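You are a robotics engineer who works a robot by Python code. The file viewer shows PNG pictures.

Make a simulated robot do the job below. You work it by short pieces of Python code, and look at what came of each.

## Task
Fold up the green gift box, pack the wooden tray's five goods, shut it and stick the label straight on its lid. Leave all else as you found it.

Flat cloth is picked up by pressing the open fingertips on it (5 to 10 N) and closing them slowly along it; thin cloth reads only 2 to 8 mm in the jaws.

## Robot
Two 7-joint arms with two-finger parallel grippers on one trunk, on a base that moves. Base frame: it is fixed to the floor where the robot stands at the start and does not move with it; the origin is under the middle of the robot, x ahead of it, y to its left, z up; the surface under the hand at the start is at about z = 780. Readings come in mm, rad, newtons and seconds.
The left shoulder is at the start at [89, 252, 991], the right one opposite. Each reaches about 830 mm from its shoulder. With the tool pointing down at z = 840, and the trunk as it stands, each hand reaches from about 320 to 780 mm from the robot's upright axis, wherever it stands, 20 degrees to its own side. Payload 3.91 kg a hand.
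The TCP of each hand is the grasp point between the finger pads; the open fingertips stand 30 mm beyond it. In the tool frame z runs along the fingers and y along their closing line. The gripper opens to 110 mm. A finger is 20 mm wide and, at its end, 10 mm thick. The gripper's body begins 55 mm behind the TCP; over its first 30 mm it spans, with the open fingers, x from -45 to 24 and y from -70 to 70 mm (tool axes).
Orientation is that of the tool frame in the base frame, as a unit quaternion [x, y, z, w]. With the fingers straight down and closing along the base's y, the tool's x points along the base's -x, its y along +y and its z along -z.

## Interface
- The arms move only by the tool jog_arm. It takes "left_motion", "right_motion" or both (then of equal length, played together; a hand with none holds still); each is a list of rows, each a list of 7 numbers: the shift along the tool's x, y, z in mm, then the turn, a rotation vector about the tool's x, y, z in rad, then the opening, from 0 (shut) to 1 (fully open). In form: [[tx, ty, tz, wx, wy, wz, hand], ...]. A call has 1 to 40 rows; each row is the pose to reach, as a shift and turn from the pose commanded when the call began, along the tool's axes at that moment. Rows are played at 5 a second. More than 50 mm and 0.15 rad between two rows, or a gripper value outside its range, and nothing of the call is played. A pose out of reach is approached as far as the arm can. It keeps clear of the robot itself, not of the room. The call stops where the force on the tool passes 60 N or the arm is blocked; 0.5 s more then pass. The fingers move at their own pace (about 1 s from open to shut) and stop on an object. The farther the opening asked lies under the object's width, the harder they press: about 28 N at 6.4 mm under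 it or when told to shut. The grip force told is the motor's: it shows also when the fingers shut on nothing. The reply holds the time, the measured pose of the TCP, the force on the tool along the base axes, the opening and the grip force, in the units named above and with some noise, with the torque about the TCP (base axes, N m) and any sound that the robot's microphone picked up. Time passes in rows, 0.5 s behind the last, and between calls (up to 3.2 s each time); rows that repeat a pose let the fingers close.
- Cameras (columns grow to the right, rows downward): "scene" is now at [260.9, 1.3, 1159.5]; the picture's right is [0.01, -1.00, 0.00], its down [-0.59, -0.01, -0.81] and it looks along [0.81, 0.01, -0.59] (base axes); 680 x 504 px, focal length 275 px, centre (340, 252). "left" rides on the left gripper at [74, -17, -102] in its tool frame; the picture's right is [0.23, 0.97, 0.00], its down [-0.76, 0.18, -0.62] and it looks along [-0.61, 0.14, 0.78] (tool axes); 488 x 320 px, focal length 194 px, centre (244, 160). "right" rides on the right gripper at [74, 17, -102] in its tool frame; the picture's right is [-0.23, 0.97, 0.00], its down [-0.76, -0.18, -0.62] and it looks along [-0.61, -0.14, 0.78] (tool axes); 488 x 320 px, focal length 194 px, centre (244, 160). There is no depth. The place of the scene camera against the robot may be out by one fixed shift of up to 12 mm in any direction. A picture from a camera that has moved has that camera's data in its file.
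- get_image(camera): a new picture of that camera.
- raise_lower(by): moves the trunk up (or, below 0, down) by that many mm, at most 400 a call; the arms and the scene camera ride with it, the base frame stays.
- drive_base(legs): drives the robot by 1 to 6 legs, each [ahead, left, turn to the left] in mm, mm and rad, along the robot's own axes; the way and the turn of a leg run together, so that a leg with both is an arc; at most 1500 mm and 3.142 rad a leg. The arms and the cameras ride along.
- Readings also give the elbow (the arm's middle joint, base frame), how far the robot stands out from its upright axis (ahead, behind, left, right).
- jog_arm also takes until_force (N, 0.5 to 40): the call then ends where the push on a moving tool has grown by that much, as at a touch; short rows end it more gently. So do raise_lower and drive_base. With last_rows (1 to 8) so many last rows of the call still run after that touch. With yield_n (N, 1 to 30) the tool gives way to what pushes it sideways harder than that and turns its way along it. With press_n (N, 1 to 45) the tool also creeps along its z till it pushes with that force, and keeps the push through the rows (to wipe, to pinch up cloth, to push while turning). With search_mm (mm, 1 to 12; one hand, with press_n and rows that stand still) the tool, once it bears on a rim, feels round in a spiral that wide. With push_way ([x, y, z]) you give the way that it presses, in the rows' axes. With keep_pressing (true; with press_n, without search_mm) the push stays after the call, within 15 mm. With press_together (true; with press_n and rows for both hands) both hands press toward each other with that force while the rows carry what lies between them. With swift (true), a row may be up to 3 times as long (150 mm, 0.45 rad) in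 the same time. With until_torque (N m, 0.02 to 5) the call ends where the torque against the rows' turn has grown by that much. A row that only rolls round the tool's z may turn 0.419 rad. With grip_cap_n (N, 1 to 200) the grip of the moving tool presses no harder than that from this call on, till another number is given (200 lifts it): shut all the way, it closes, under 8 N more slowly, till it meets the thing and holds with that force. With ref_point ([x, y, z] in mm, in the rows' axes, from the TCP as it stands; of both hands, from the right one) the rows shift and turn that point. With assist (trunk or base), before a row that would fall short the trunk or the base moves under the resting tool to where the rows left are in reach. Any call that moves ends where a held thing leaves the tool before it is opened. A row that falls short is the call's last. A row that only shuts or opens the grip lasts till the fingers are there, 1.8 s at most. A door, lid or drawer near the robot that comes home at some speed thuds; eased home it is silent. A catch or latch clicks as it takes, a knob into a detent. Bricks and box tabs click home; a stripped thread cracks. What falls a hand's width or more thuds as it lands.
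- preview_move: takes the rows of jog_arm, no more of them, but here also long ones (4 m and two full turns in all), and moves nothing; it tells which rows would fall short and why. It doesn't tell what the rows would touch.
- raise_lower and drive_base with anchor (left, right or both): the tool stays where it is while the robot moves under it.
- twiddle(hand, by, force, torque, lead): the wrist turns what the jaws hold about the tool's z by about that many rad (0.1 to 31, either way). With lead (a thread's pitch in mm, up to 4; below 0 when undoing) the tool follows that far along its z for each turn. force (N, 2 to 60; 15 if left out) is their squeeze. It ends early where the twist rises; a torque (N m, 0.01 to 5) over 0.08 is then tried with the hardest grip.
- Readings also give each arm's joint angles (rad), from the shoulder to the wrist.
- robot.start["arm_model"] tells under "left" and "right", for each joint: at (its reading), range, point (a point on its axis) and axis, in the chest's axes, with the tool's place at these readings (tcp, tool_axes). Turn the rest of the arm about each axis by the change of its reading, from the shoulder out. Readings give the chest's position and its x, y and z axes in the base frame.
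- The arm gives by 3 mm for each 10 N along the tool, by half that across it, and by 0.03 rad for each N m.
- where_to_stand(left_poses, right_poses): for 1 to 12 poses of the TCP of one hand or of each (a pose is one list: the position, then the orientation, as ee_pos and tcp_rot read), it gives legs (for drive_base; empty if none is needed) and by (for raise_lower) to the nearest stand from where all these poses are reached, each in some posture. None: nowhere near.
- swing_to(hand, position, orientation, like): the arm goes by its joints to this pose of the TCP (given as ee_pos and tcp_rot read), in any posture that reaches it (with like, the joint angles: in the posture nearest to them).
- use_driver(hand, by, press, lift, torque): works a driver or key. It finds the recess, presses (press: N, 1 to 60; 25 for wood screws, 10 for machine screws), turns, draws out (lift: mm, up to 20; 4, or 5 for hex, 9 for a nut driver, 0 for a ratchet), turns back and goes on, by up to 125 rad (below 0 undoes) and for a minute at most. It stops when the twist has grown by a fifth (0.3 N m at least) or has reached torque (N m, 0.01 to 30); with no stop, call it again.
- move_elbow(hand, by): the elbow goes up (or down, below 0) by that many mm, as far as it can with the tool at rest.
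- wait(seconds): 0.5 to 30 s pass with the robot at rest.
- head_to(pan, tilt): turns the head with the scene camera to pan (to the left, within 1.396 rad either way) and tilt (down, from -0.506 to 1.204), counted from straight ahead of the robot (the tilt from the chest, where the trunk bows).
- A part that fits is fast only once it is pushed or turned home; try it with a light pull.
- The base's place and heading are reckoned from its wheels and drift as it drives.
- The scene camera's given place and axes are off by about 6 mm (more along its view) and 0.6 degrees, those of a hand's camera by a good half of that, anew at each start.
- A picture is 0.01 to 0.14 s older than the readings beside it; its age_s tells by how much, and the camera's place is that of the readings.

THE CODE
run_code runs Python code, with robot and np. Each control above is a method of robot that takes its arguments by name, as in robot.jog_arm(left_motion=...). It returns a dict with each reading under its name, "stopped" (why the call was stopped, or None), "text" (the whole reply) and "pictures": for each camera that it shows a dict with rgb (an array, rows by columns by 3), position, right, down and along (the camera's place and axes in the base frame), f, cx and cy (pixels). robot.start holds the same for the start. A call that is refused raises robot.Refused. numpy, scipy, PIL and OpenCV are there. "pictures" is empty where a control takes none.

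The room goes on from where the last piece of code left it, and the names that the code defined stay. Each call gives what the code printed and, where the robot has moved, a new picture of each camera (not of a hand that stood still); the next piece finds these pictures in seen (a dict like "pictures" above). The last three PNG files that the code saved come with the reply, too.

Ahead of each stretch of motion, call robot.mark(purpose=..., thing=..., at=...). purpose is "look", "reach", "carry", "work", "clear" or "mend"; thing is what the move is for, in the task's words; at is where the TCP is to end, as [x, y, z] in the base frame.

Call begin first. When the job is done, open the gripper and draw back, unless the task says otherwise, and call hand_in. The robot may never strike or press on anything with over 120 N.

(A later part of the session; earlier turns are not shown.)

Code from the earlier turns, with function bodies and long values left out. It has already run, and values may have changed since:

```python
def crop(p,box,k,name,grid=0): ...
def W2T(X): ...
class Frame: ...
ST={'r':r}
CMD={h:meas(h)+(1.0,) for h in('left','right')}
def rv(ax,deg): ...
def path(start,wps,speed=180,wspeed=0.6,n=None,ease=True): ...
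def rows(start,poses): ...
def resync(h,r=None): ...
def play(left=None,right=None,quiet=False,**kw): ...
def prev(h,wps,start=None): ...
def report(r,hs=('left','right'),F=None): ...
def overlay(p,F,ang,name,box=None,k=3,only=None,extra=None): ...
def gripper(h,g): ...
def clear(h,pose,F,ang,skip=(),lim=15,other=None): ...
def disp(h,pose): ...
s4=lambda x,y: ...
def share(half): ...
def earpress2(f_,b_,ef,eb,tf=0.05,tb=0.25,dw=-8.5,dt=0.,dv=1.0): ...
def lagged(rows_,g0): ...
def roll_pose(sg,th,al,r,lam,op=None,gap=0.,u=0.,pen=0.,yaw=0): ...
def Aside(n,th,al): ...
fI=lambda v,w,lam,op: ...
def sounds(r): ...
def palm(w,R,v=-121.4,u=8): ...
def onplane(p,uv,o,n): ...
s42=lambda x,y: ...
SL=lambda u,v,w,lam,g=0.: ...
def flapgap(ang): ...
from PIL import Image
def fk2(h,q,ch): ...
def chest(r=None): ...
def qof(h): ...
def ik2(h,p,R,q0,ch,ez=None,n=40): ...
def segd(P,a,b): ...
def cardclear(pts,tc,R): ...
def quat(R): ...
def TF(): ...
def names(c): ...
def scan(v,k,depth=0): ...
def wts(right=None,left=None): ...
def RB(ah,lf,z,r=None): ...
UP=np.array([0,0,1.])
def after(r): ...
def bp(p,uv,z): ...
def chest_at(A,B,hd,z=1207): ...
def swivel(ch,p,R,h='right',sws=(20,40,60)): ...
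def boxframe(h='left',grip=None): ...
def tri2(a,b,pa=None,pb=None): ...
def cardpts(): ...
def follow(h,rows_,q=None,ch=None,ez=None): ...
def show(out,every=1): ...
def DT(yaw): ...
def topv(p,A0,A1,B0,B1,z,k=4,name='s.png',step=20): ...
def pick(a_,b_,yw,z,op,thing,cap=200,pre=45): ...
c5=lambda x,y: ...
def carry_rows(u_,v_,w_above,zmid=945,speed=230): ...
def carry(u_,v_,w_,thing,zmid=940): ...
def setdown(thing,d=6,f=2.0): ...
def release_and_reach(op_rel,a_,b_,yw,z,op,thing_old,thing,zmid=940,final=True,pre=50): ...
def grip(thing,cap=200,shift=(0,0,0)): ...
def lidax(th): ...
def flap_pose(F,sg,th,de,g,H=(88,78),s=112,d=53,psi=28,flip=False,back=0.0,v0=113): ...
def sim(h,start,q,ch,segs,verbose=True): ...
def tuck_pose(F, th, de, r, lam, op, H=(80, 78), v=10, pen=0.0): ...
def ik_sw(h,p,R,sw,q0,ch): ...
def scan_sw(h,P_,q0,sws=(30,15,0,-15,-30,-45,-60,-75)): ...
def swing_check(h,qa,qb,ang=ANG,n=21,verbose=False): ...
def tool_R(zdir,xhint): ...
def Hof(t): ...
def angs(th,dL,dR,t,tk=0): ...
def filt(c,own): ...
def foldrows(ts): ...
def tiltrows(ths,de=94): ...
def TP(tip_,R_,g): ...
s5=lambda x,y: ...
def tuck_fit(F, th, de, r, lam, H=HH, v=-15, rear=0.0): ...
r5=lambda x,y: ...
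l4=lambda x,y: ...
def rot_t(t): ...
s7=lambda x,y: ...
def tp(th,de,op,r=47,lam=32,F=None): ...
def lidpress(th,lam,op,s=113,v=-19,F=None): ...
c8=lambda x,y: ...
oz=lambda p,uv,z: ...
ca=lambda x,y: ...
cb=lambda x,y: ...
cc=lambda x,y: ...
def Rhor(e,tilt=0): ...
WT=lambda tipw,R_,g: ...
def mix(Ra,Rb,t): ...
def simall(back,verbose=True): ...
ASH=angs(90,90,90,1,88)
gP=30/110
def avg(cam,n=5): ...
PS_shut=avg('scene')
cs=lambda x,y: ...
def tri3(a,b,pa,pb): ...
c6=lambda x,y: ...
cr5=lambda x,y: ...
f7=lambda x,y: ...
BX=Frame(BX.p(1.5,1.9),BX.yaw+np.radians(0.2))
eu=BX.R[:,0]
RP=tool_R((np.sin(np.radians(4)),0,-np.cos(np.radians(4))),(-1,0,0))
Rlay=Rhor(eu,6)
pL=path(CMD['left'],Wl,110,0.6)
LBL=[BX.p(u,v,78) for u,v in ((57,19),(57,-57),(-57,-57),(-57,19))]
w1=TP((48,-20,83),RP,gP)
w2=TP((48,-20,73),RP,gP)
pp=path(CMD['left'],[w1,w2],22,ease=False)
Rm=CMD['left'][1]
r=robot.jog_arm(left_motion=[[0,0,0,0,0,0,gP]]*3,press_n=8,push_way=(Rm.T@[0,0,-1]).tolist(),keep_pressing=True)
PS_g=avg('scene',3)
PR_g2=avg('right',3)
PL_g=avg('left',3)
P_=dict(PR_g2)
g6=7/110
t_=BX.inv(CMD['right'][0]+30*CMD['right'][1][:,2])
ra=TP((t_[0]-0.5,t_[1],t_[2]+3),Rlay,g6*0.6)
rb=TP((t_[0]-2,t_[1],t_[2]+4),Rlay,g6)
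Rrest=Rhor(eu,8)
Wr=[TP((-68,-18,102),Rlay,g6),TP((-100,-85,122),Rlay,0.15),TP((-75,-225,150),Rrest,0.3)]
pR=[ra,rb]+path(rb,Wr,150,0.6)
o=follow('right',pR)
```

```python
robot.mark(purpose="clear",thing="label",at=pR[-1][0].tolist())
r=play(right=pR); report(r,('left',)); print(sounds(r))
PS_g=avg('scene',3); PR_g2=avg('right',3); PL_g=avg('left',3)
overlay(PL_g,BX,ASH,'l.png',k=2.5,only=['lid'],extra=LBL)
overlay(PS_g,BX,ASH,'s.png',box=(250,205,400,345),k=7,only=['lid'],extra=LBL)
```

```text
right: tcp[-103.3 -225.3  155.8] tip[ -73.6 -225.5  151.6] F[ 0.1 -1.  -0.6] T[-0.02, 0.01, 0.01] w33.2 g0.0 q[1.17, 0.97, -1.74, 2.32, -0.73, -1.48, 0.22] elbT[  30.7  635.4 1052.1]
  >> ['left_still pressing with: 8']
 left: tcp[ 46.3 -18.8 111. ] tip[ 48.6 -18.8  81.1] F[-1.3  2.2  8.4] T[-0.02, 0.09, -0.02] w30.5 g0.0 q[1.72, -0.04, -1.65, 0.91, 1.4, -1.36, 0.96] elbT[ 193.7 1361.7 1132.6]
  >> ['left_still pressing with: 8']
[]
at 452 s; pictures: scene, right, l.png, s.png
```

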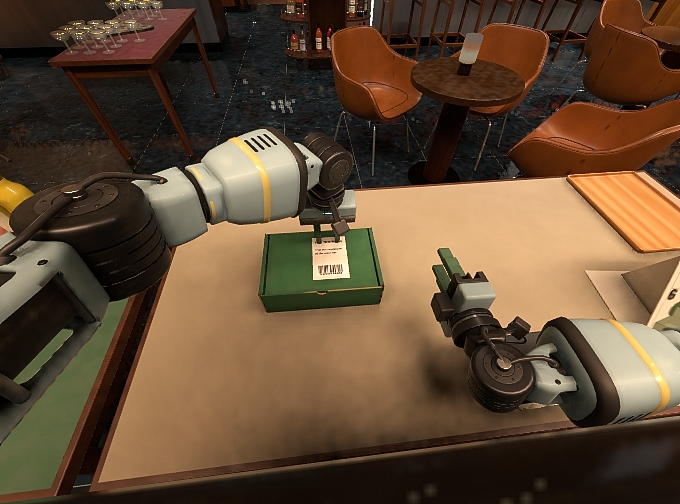

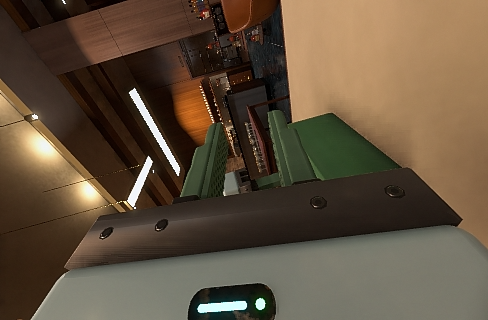

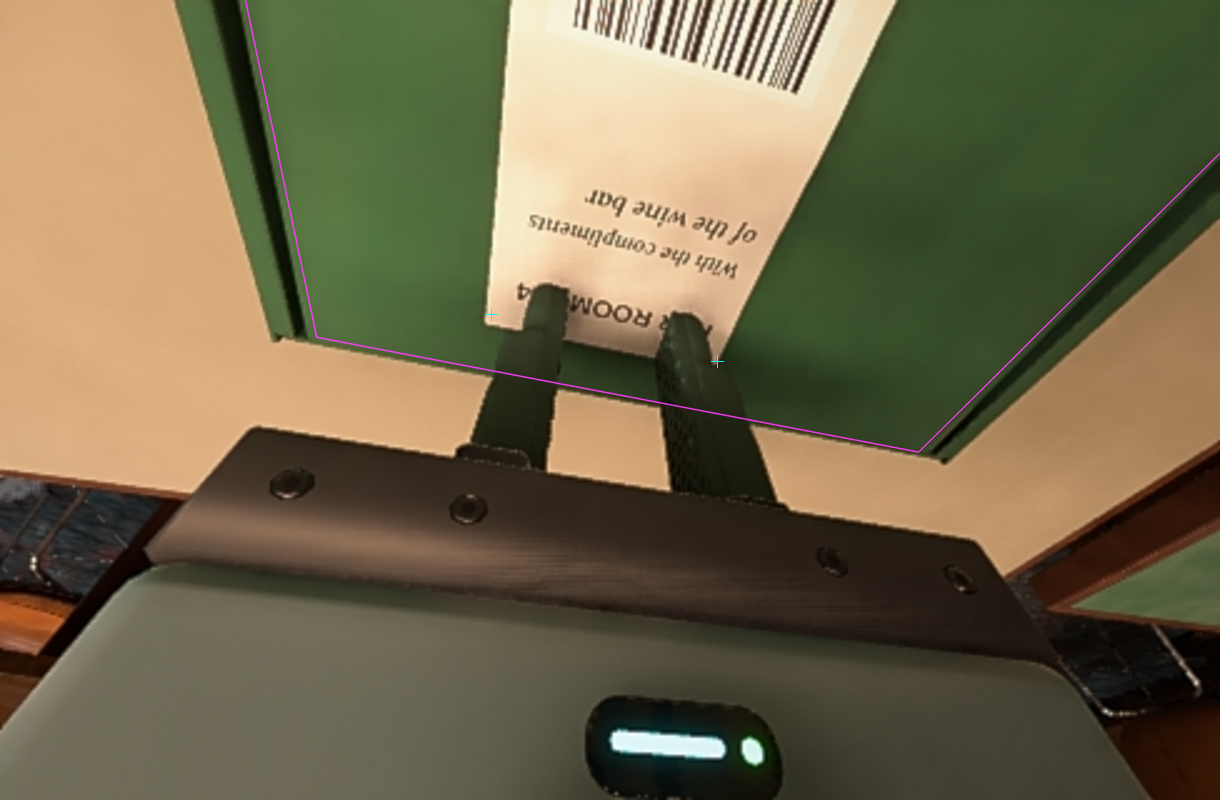

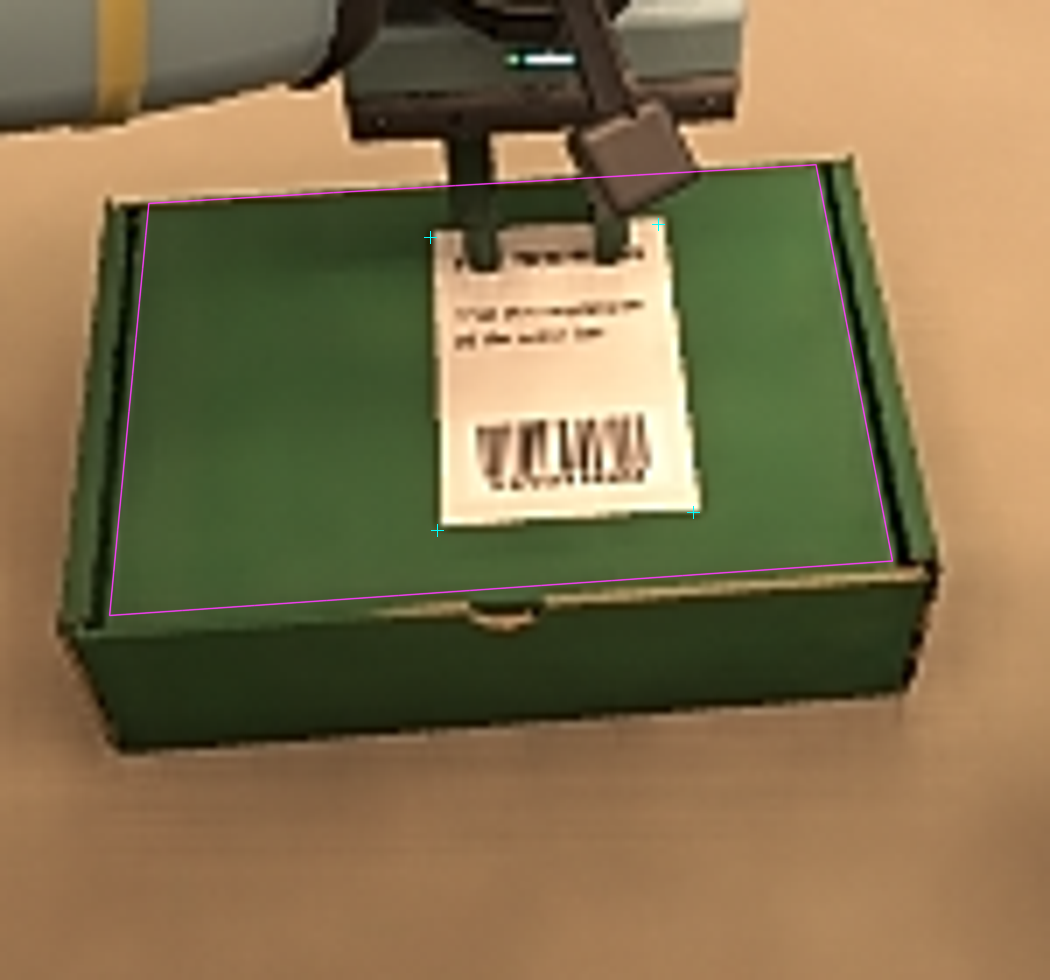

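```python
def wipe(du,n,P=7):
    p,Rm,_=CMD['left']; d=Rm.T@(BX.R[:,0]*du)
    rws=[[*(d*(i+1)/n),0,0,0,gP] for i in range(n)]
    r=robot.jog_arm(left_motion=rws,press_n=P,push_way=(Rm.T@[0,0,-1]).tolist(),keep_pressing=True); ST['r']=r; resync('left'); CMD['left']=(CMD['left'][0],CMD['left'][1],gP); report(r,('left',)); print(sounds(r)); return r
robot.mark(purpose="work",thing="label (wipe it down on the lid)",at=TP((-42,-19,81),RP,gP)[0].tolist())
r=wipe(-28,5)
PS_g=avg('scene',3); PL_g=avg('left',3)
overlay(PL_g,BX,ASH,'l.png',k=2.5,only=['lid'],extra=LBL)
overlay(PS_g,BX,ASH,'s.png',box=(250,205,400,345),k=7,only=['lid'],extra=LBL)
```

```text
left: tcp[ 18.7 -20.9 108.8] tip[ 21.  -20.9  78.9] F[4.2 0.9 7.6] T[-0.0, -0.13, 0.04] w30.4 g0.0 q[1.72, 0.03, -1.66, 1.1, 1.37, -1.37, 1.08] elbT[ 194.1 1380.7 1134.6]
  >> ['left_still pressing with: 7']
[]
at 454 s; pictures: scene, left, l.png, s.png
```

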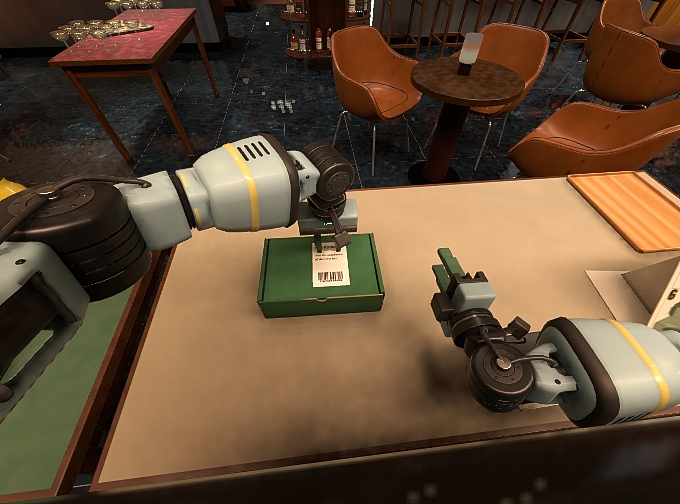

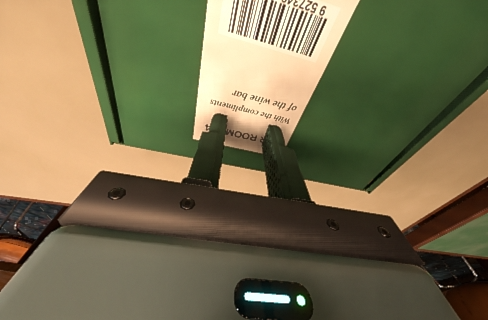

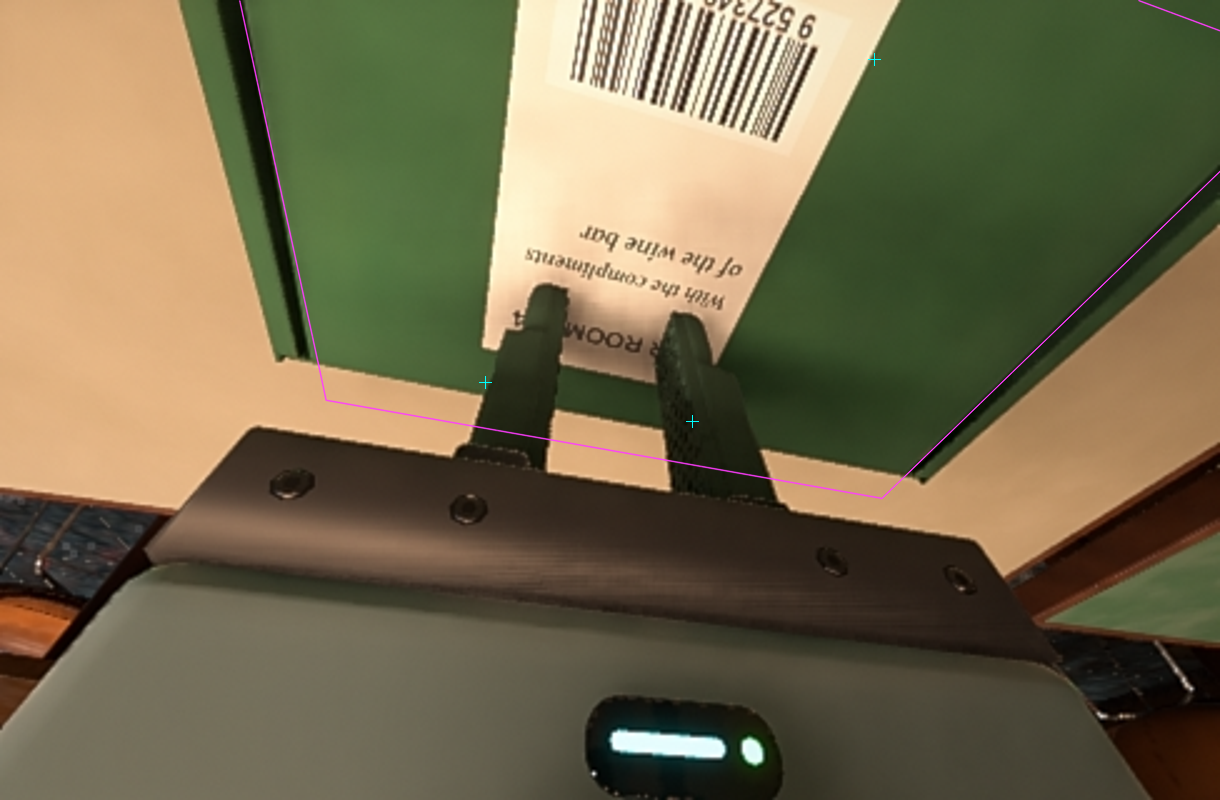

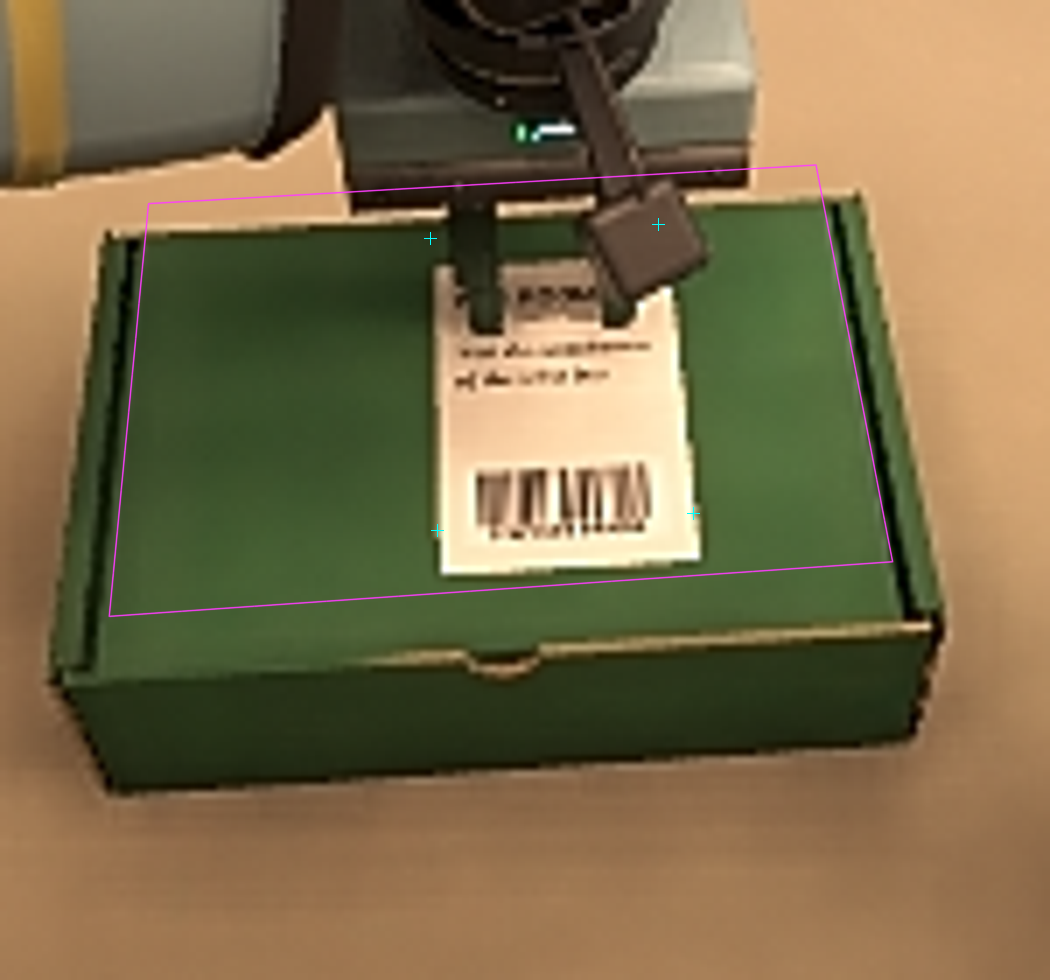

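```python
Pq=dict(PL_g); Pq['position']=np.array(PL_g['position'])+BX.R@(np.array([46.3,-18.8,111.0])-np.array([18.7,-20.9,108.8]))
l25=lambda x,y: np.array([x/2.5-0.5,y/2.5-0.5])
for q,w in (((486,323),80),((493,228),80),((757,287),80),((848,156),92)): print(q,BX.inv(oz(Pq,l25(*q),780+w)))
C4=np.array([BX.inv(oz(PS_g,f7(*q),858.5)) for q in [(105,231),(861,193),(944,613),(50,676)]]); print(np.round(C4,1))
cen=C4.mean(0); d1=(C4[0]+C4[1]-C4[2]-C4[3]); d2=(C4[0]+C4[3]-C4[1]-C4[2])
y1=np.degrees(np.arctan2(d1[1],d1[0])); y2=np.degrees(np.arctan2(d2[1],d2[0]))-90; print(cen,y1,y2)
LQ=np.array([BX.inv(oz(PS_g,f7(*q),859)) for q in [(434,268),(701,558),(440,575)]]); print(np.round(LQ,1), np.round(LQ-cen,1))
```

```text
(486, 323) [ 59.8 -56.3  80. ]
(493, 228) [ 28.4 -56.4  80. ]
(757, 287) [27.4 20.3 80. ]
(848, 156) [-12.8  20.6  92. ]
[[  68.2  126.2   78.5]
 [  65.4 -126.4   78.5]
 [ -96.5 -124.9   78.5]
 [ -96.3  127.6   78.5]]
[-14.8   0.6  78.5] -0.5081229137156814 -0.350663733107055
[[ 43.3  17.9  79. ]
 [-73.  -57.4  79. ]
 [-72.7  18.5  79. ]] [[ 58.   17.3   0.5]
 [-58.3 -58.    0.5]
 [-57.9  17.9   0.5]]
at 454 s; pictures: none, as the robot has not moved
```

```python
BX=Frame(BX.p(-14.8,0.6),BX.yaw+np.radians(-0.4)); eu=BX.R[:,0]
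Rs=Rhor(rv(UP,14)@eu,20)
Wr=[TP((-108,-160,105),mix(Rrest,Rs,0.6),0.2),TP((-108,-104,62),Rs,0.1),TP((-90.5,-95,53),Rs,0.1)]
pR=path(CMD['right'],Wr,130,0.6)
o=follow('right',pR)
for b,x in zip(pR,o): print(np.round(BX.inv(b[0]+30*b[1][:,2])),clear('right',b,BX,ASH,lim=14,other=CMD['left']), disp('right',b),np.round(W2T(x[3][3])),np.round(W2T(x[3][5])))
prev('right',pR)
G=BX.inv(pR[-1][0]+gripper('right',0.1)['f-']@Rs.T); print('front-most',G[G[:,0].argmax()])
for u in (20,-15,-48): print(clear('left',TP((u,-20,80),RP,gP),BX,ASH,lim=0,other=pR[-1]))
print(BX.inv(CMD['left'][0]+30*CMD['left'][1][:,2]))
```

```text
[ -72. -215.  143.] ['hand:140'] 46 [  27.  639. 1050.] [ 53. 932. 958.]
[ -87. -200.  133.] ['hand:135'] 42 [  28.  645. 1041.] [ 40. 941. 955.]
[-100. -181.  120.] ['hand:123'] 34 [  31.  653. 1031.] [ 29. 951. 949.]
[-108. -160.  105.] ['hand:115'] 25 [  36.  665. 1021.] [ 25. 963. 943.]
[-111. -135.   88.] ['hand:112'] 29 [  44.  682. 1008.] [ 25. 980. 932.]
[-111. -113.   71.] ['hand:115'] 39 [ 52. 697. 999.] [ 29. 995. 922.]
[-105. -102.   59.] ['hand:109'] 47 [ 57. 706. 996.] [  37. 1003.  915.]
[-91. -95.  53.] ['f+/f:10', 'f-/f:3', 'f-/lid:12', 'f+/tuck:11', 'f-/tuck:5', 'hand:97'] 53 [ 63. 713. 995.] [  52. 1009.  908.]
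right every row is in reach
front-most [ -82.9 -103.4   67.6]
['hand:89']
['hand:67']
['hand:51']
[ 35.4 -21.4  76.7]
at 454 s; pictures: scene
```

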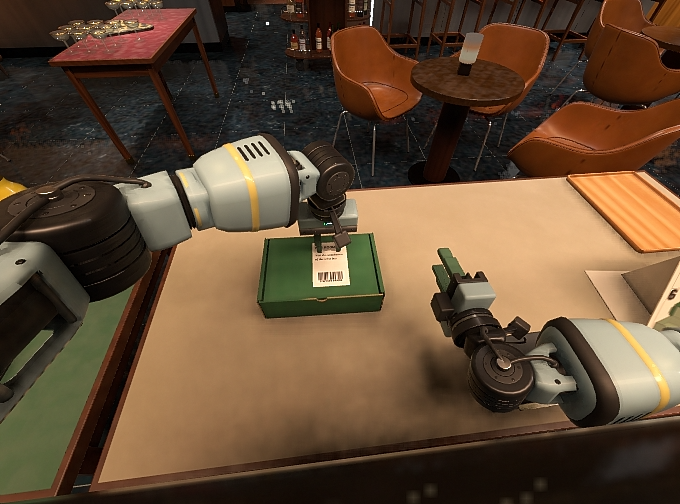

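```python
Wr=[TP((-106,-160,112),mix(Rrest,Rs,0.6),0.2),TP((-108,-104,64),Rs,0.1),TP((-98,-96,54),Rs,0.1),TP((-91.5,-95,53),Rs,0.1)]
pR=path(CMD['right'],Wr,120,0.6)
robot.mark(purpose="mend",thing="green gift box (keep it from sliding under the wipe)",at=pR[-1][0].tolist())
r=play(right=pR); report(r,('left',))
assert not r['stopped'] and np.linalg.norm(r['right_ft_force'])<8
robot.mark(purpose="work",thing="label (wipe it down on the lid)",at=TP((-46,-21,79),RP,gP)[0].tolist())
r=wipe(-82,13,P=7); report(r,('right',))
PS_g=avg('scene',3); PL_g=avg('left',3)
overlay(PL_g,BX,ASH,'l.png',k=2.5,only=['lid'])
overlay(PS_g,BX,ASH,'s.png',box=(250,205,400,345),k=7,only=['lid'])
```

```text
right: tcp[-120.  -103.9   64.1] tip[-92.7 -97.1  53.8] F[-3.7 -3.   2.1] T[-0.01, -0.07, -0.09] w11.0 g0.8 q[1.09, 0.67, -1.8, 2.14, -0.63, -1.37, 0.14] elbT[ 59.5 711.1 995.1]
  >> ['left_still pressing with: 7']
 left: tcp[ 32.7 -21.3 111.2] tip[ 34.9 -21.3  81.3] F[ 2.9 -0.3  6.5] T[-0.02, -0.02, 0.03] w30.3 g0.0 q[1.71, 0.03, -1.66, 1.09, 1.37, -1.37, 1.08] elbT[ 194.1 1380.7 1134.6]
  >> ['left_still pressing with: 7']
 left: tcp[-48.9 -20.5 108.2] tip[-46.6 -20.5  78.3] F[2.9 0.1 7.2] T[0.0, -0.07, -0.01] w30.5 g0.0 q[1.69, 0.16, -1.67, 1.51, 1.29, -1.41, 1.38] elbT[ 192.8 1421.7 1129.1]
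  >> ['left_still pressing with: 7']
[]
 right: tcp[-119.4 -103.    64.6] tip[-92.1 -96.3  54.2] F[-1.9 -1.  -0.5] T[0.03, 0.05, -0.07] w10.8 g0.1 q[1.09, 0.67, -1.8, 2.14, -0.63, -1.37, 0.14] elbT[ 59.5 711.1 995.1]
  >> ['left_still pressing with: 7']
at 459 s; pictures: scene, right, left, l.png, s.png
```

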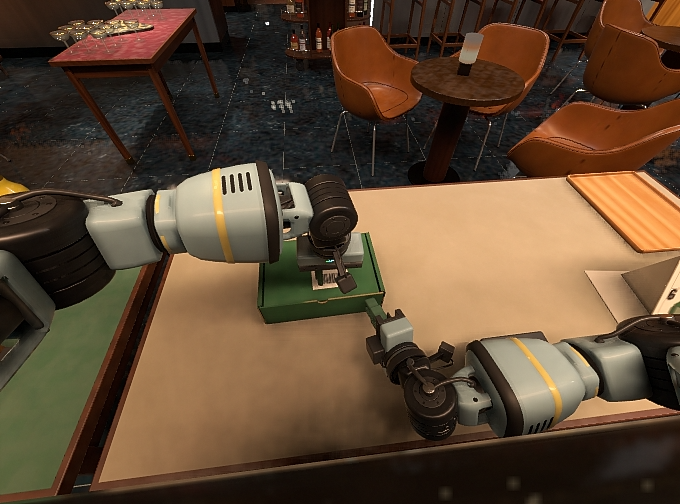

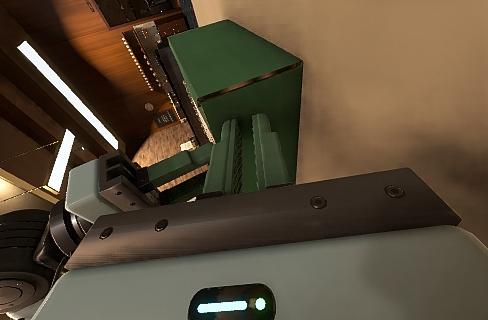

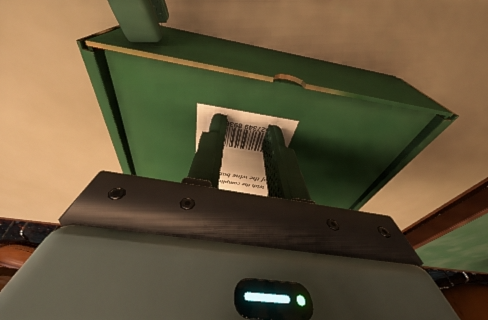

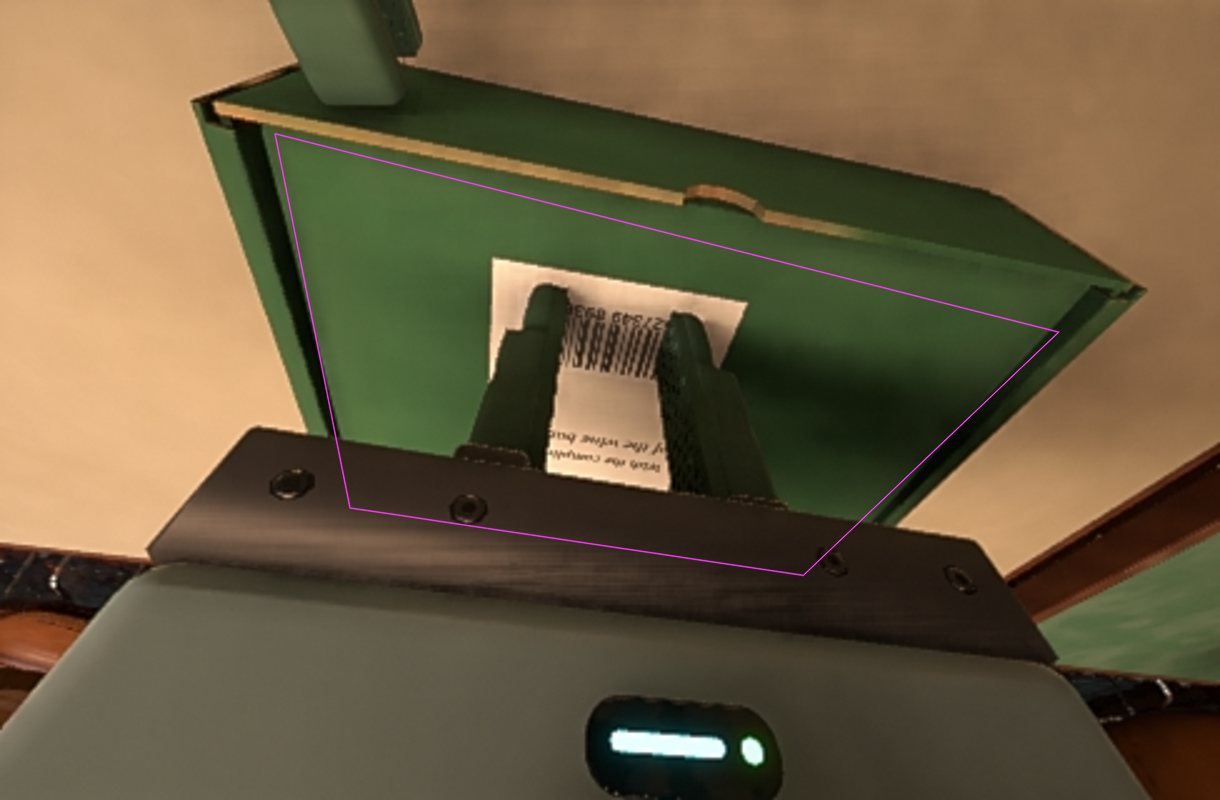

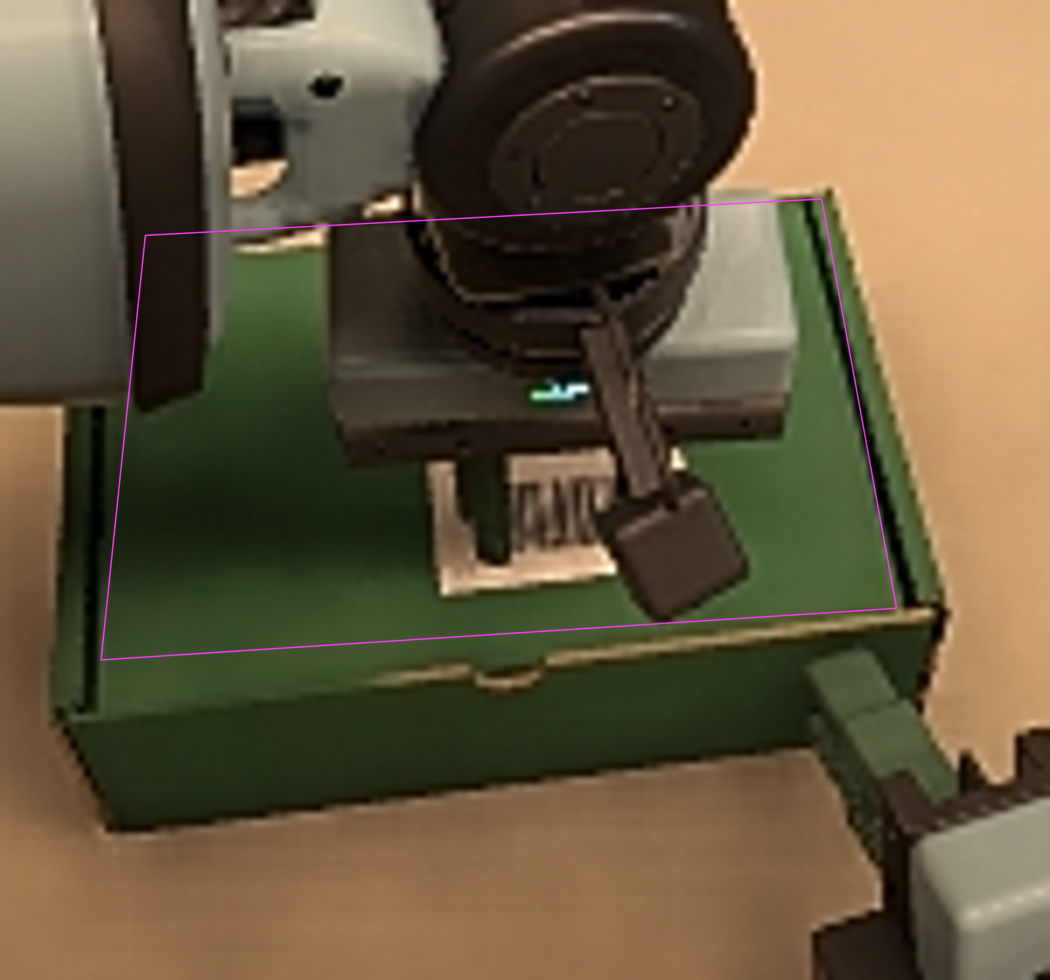

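```python
resync('left'); resync('right')
Re=Rhor(eu,35)
Wr=[TP((-110,-108,70),Rs,0.1),TP((-100,-185,135),mix(Rs,Re,0.5),0.45),TP((-35,-270,190),Re,1.0)]
tl=BX.inv(CMD['left'][0]+30*CMD['left'][1][:,2]); print(tl,CMD['left'][2],CMD['right'][2])
CMD['left']=(CMD['left'][0],CMD['left'][1],gP)
Wl=[TP((tl[0],tl[1],112),RP,gP),TP((-45,50,170),RP,0.55),TP((-45,190,215),RP,1.0)]
pL=path(CMD['left'],Wl,150,0.6); pR=path(CMD['right'],Wr,n=len(pL))
o=follow('right',pR); ol=follow('left',pL)
for a,b,x,y in zip(pL,pR,o,ol): print(np.round(BX.inv(a[0]+30*a[1][:,2])),np.round(BX.inv(b[0]+30*b[1][:,2])),clear('left',a,BX,ASH,lim=20,other=b),clear('right',b,BX,ASH,lim=20), disp('right',b),min(x[4]),np.round(W2T(y[3][3])))
prev('left',pL); prev('right',pR)
```

```text
[-46.9 -20.5  76.2] 0.2727272727272727 0.1
[-47. -20.  95.] [-105. -103.   63.] ['f+/lid:16', 'f-/lid:16', 'hand:67'] ['f-/f:17', 'f-/lid:20'] 46 194 [ 193. 1424. 1136.]
[-47. -20. 114.] [-110. -112.   75.] ['hand:78'] [] 42 191 [ 194. 1426. 1146.]
[-46. -10. 133.] [-109. -127.   90.] ['hand:92'] [] 41 187 [ 195. 1437. 1156.]
[-46.  15. 152.] [-106. -147.  107.] ['hand:125'] [] 48 184 [ 192. 1462. 1167.]
[-45.  45. 168.] [-102. -171.  125.] ['hand:160'] [] 67 184 [ 186. 1490. 1175.]
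[-45.  72. 181.] [ -98. -193.  140.] ['hand:197'] [] 72 188 [ 179. 1513. 1182.]
[-45.  99. 192.] [ -89. -213.  154.] ['hand:233'] [] 74 195 [ 169. 1537. 1189.]
[-45. 125. 201.] [ -76. -231.  166.] ['hand:266'] [] 83 203 [ 159. 1558. 1194.]
[-45. 150. 208.] [ -61. -246.  176.] ['hand:298'] [] 96 210 [ 147. 1577. 1197.]
[-45. 172. 213.] [ -47. -259.  184.] ['hand:324'] [] 104 215 [ 136. 1593. 1199.]
[-45. 190. 215.] [ -35. -270.  190.] ['hand:347'] [] 112 219 [ 127. 1606. 1200.]
left every row is in reach
right right hand would fall short: row 7, 8 (row 7: joint 4 at its end (1 is at the shoulder); short by 18.0 mm and 0.035 rad; another posture of the arm reaches the last pose; with assist the robot looks for a place from which the rows are in reach)
at 459 s; pictures: scene
```

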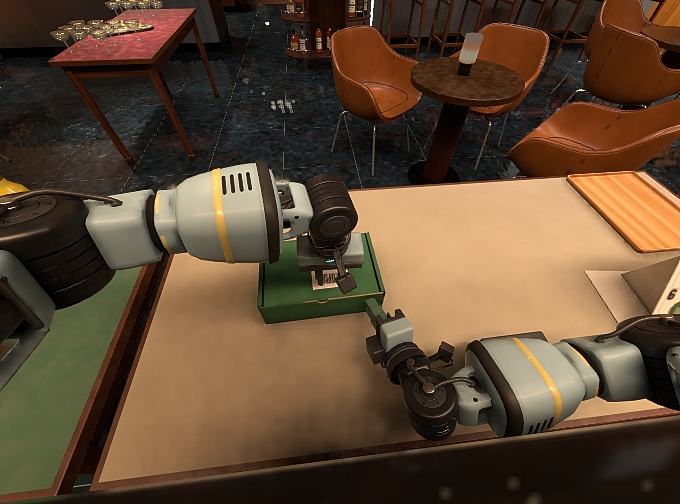

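```python
Re=Rhor(eu,22)
Wr=[TP((-110,-108,70),Rs,0.1),TP((-98,-185,120),mix(Rs,Re,0.5),0.45),TP((-50,-270,155),Re,1.0)]
Wl=[TP((tl[0],tl[1],112),RP,gP),TP((-45,45,170),RP,0.55),TP((-45,165,220),RP,1.0)]
pL=path(CMD['left'],Wl,150,0.6); pR=path(CMD['right'],Wr,n=len(pL))
o=follow('right',pR)
print([disp('right',b) for b in pR],[min(x[4]) for x in o],[clear('right',b,BX,ASH,lim=20) for b in pR])
w=robot.preview_move(left_motion=rows(CMD['left'],pL),right_motion=rows(CMD['right'],pR)); print(w['text'])
if 'short' not in w['text'] and min(disp('right',b) for b in pR)>25:
    robot.mark(purpose="clear",thing="green gift box",at=pL[-1][0].tolist())
    r=play(left=pL,right=pR); print(sounds(r))
    PS_z=avg('scene',6); PL_z=avg('left',4); PR_z=avg('right',4)
    crop(PS_z,(245,215,395,335),7,'s.png')
    crop(PL_z,(0,0,300,200),4,'l.png')
```

```text
[46, 41, 37, 35, 47, 53, 45, 47, 54, 55] [194, 191, 188, 185, 186, 191, 197, 204, 210, 215] [['f-/f:17', 'f-/lid:20', 'f-/tuck:20'], [], [], [], [], [], [], [], [], []]
every row is in reach
 left: tcp[-46.9 164.1 249.8] tip[-44.9 164.2 219.9] F[ 0.1  0.9 -0.1] T[-0.02, 0.02, -0.03] w110.0 g0.1 q[1.89, 0.69, -1.5, 1.87, 1.52, -1.61, 1.17] elbT[ 143.8 1588.1 1200. ]
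 right: tcp[ -76.4 -269.4  164.7] tip[ -48.5 -269.4  153.6] F[1.2 1.3 0.3] T[0.02, -0.02, -0.04] w109.9 g0.1 q[1.26, 1.16, -1.65, 2.41, -0.35, -1.29, 0.14] elbT[   4.   602.7 1103.6]
[]
at 462 s; pictures: scene, right, left, s.png, l.png
```

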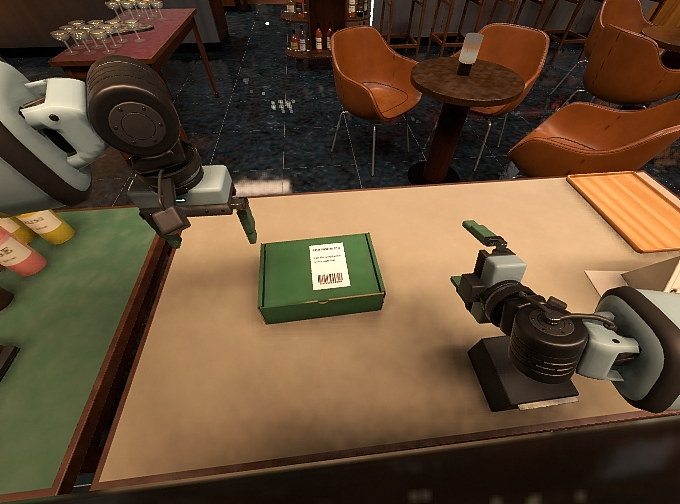

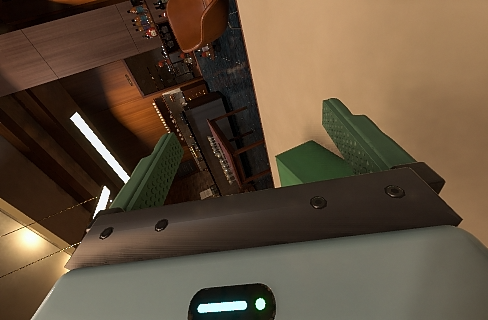

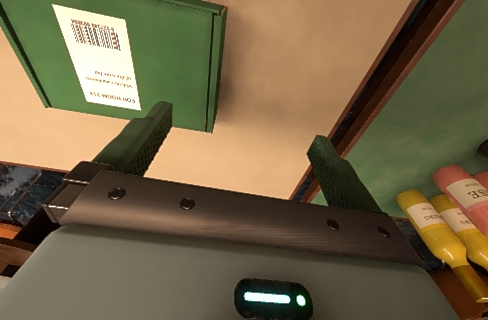

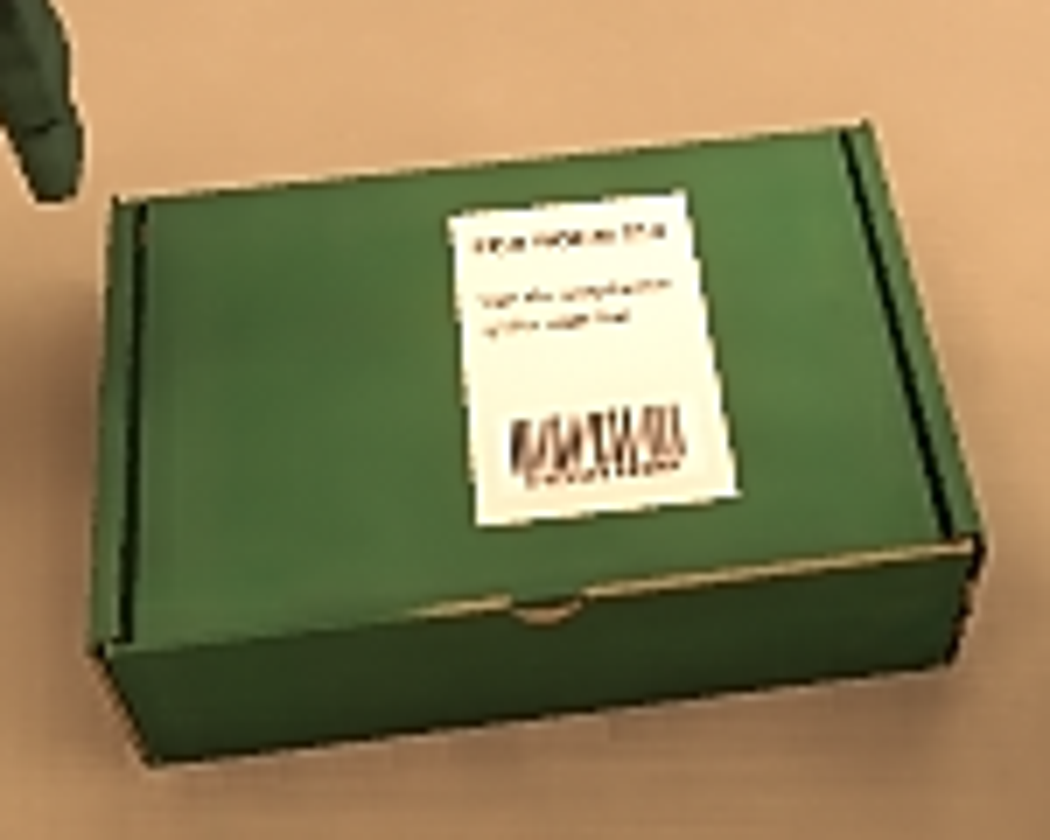

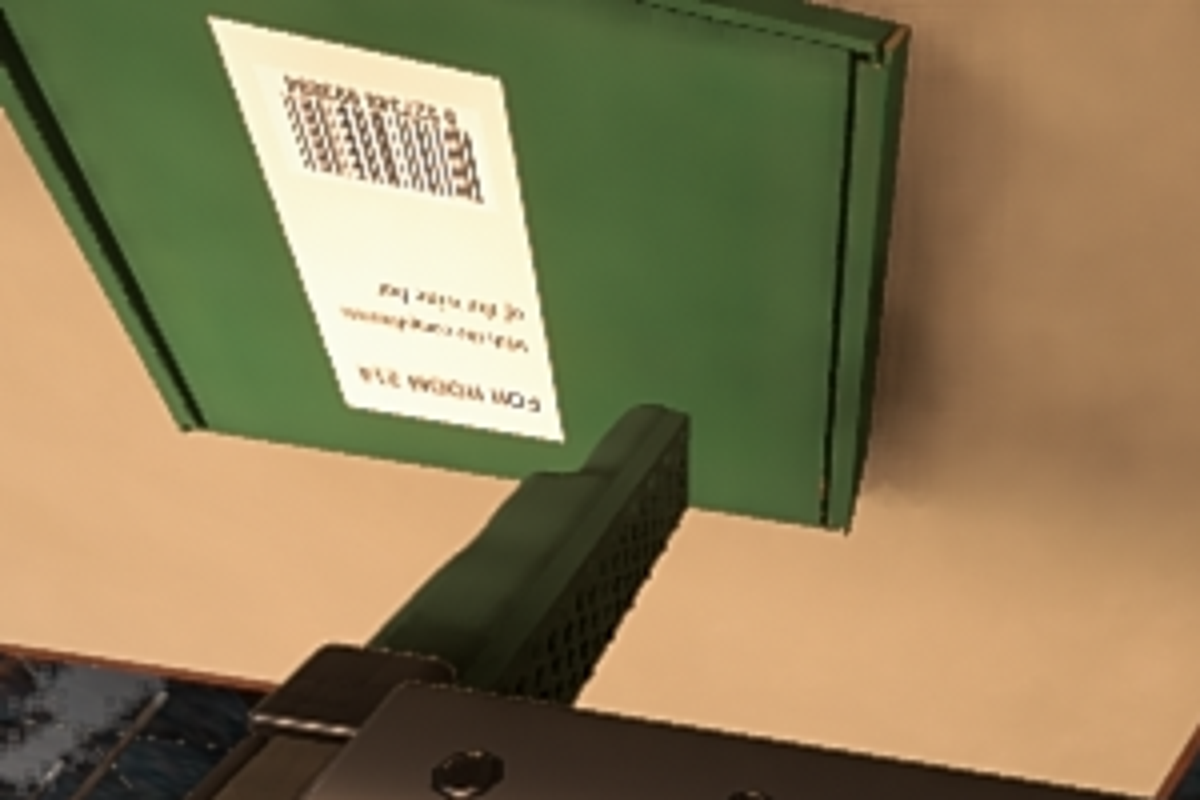

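```python
z7=lambda x,y: np.array([245+x/7-0.5,215+y/7-0.5])
def quad(P,qs,conv,z):
    C=np.array([BX.inv(oz(P,conv(*q),z)) for q in qs]); d1=C[0]+C[1]-C[2]-C[3]; d2=C[0]+C[3]-C[1]-C[2]
    return np.round(C.mean(0),1),round(np.degrees(np.arctan2(d1[1],d1[0])),2),round(np.degrees(np.arctan2(d2[1],d2[0]))-90,2),round(np.linalg.norm(d1)/2,1),round(np.linalg.norm(d2)/2,1)
print('box  ',quad(PS_z,[(113,194),(869,120),(986,537),(88,651)],z7,858.5))
print('label',quad(PS_z,[(447,216),(685,189),(740,494),(477,527)],z7,859))
l4_=lambda x,y: np.array([x/4-0.5,y/4-0.5])
print('label (left cam)',quad(PL_z,[(565,442),(346,405),(207,15),(502,78)],l4_,859))
a,b=[BX.inv(oz(PL_z,l4_(*q),859)) for q in [(824,525),(205,429)]]; print('lid back edge',np.degrees(np.arctan2(*(a-b)[[1,0]]))-90)
for nm,qa,qb in (('far-left',(447,216),(565,442)),('far-right',(685,189),(346,405)),('near-right',(740,494),(207,15)),('near-left',(477,527),(502,78))):
    X,e=tri3(z7(*qa),l4_(*qb),PS_z,PL_z); print(nm,BX.inv(X),round(e,1))
im=np.concatenate([PS_shut['rgb'][150:440,440:680],PS_z['rgb'][150:440,440:680]],1); Image.fromarray(im).resize((1200,725),Image.BICUBIC).save('cmp.png')
```

```text
box   (array([-5.9,  3. , 78.5]), np.float64(3.58), np.float64(3.63), np.float64(164.0), np.float64(252.8))
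label (array([ -4.4, -17.6,  79. ]), np.float64(3.53), np.float64(4.18), np.float64(116.9), np.float64(77.5))
label (left cam) (array([ -4.5, -19. ,  79. ]), np.float64(2.13), np.float64(3.27), np.float64(115.3), np.float64(77.3))
lid back edge 3.7725827469924127
far-left [47.4 24.5 83.8] 0.7
far-right [ 52.6 -52.6  83.5] 0.7
near-right [-59.8 -59.5  78.8] 0.1
near-left [-64.4  16.9  77.9] 0.8
at 462 s; pictures: cmp.png
```

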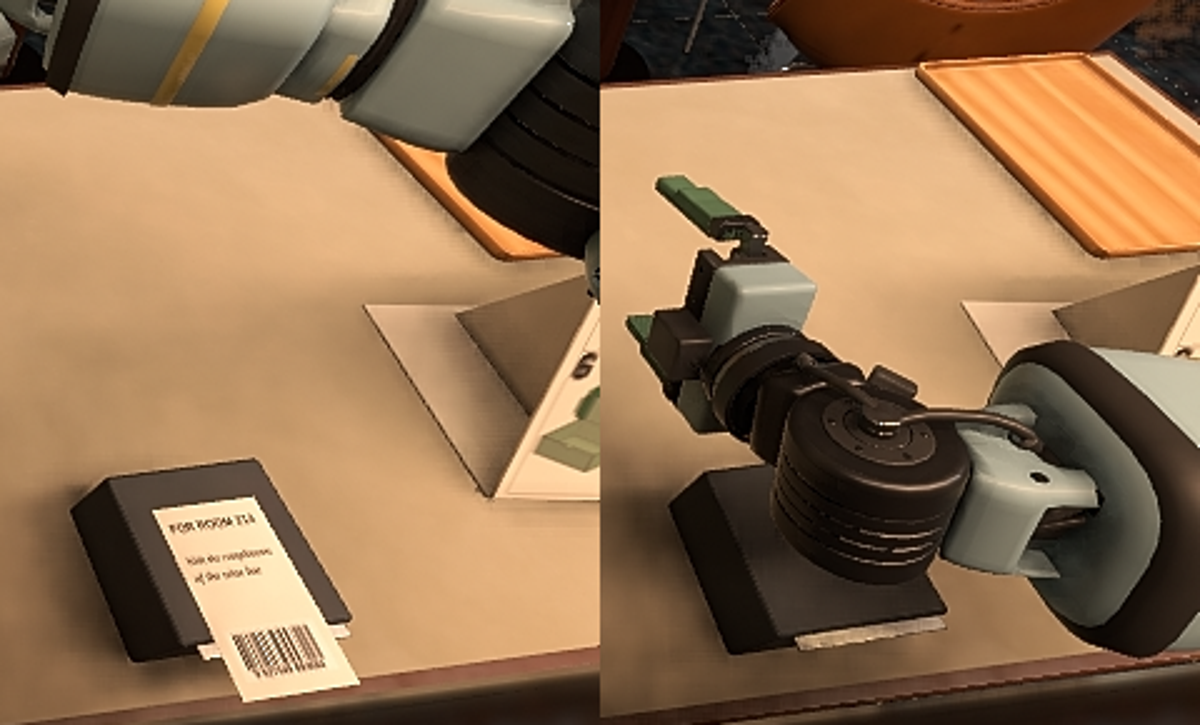

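Request:
hand_in()

```text
Handed in.
```

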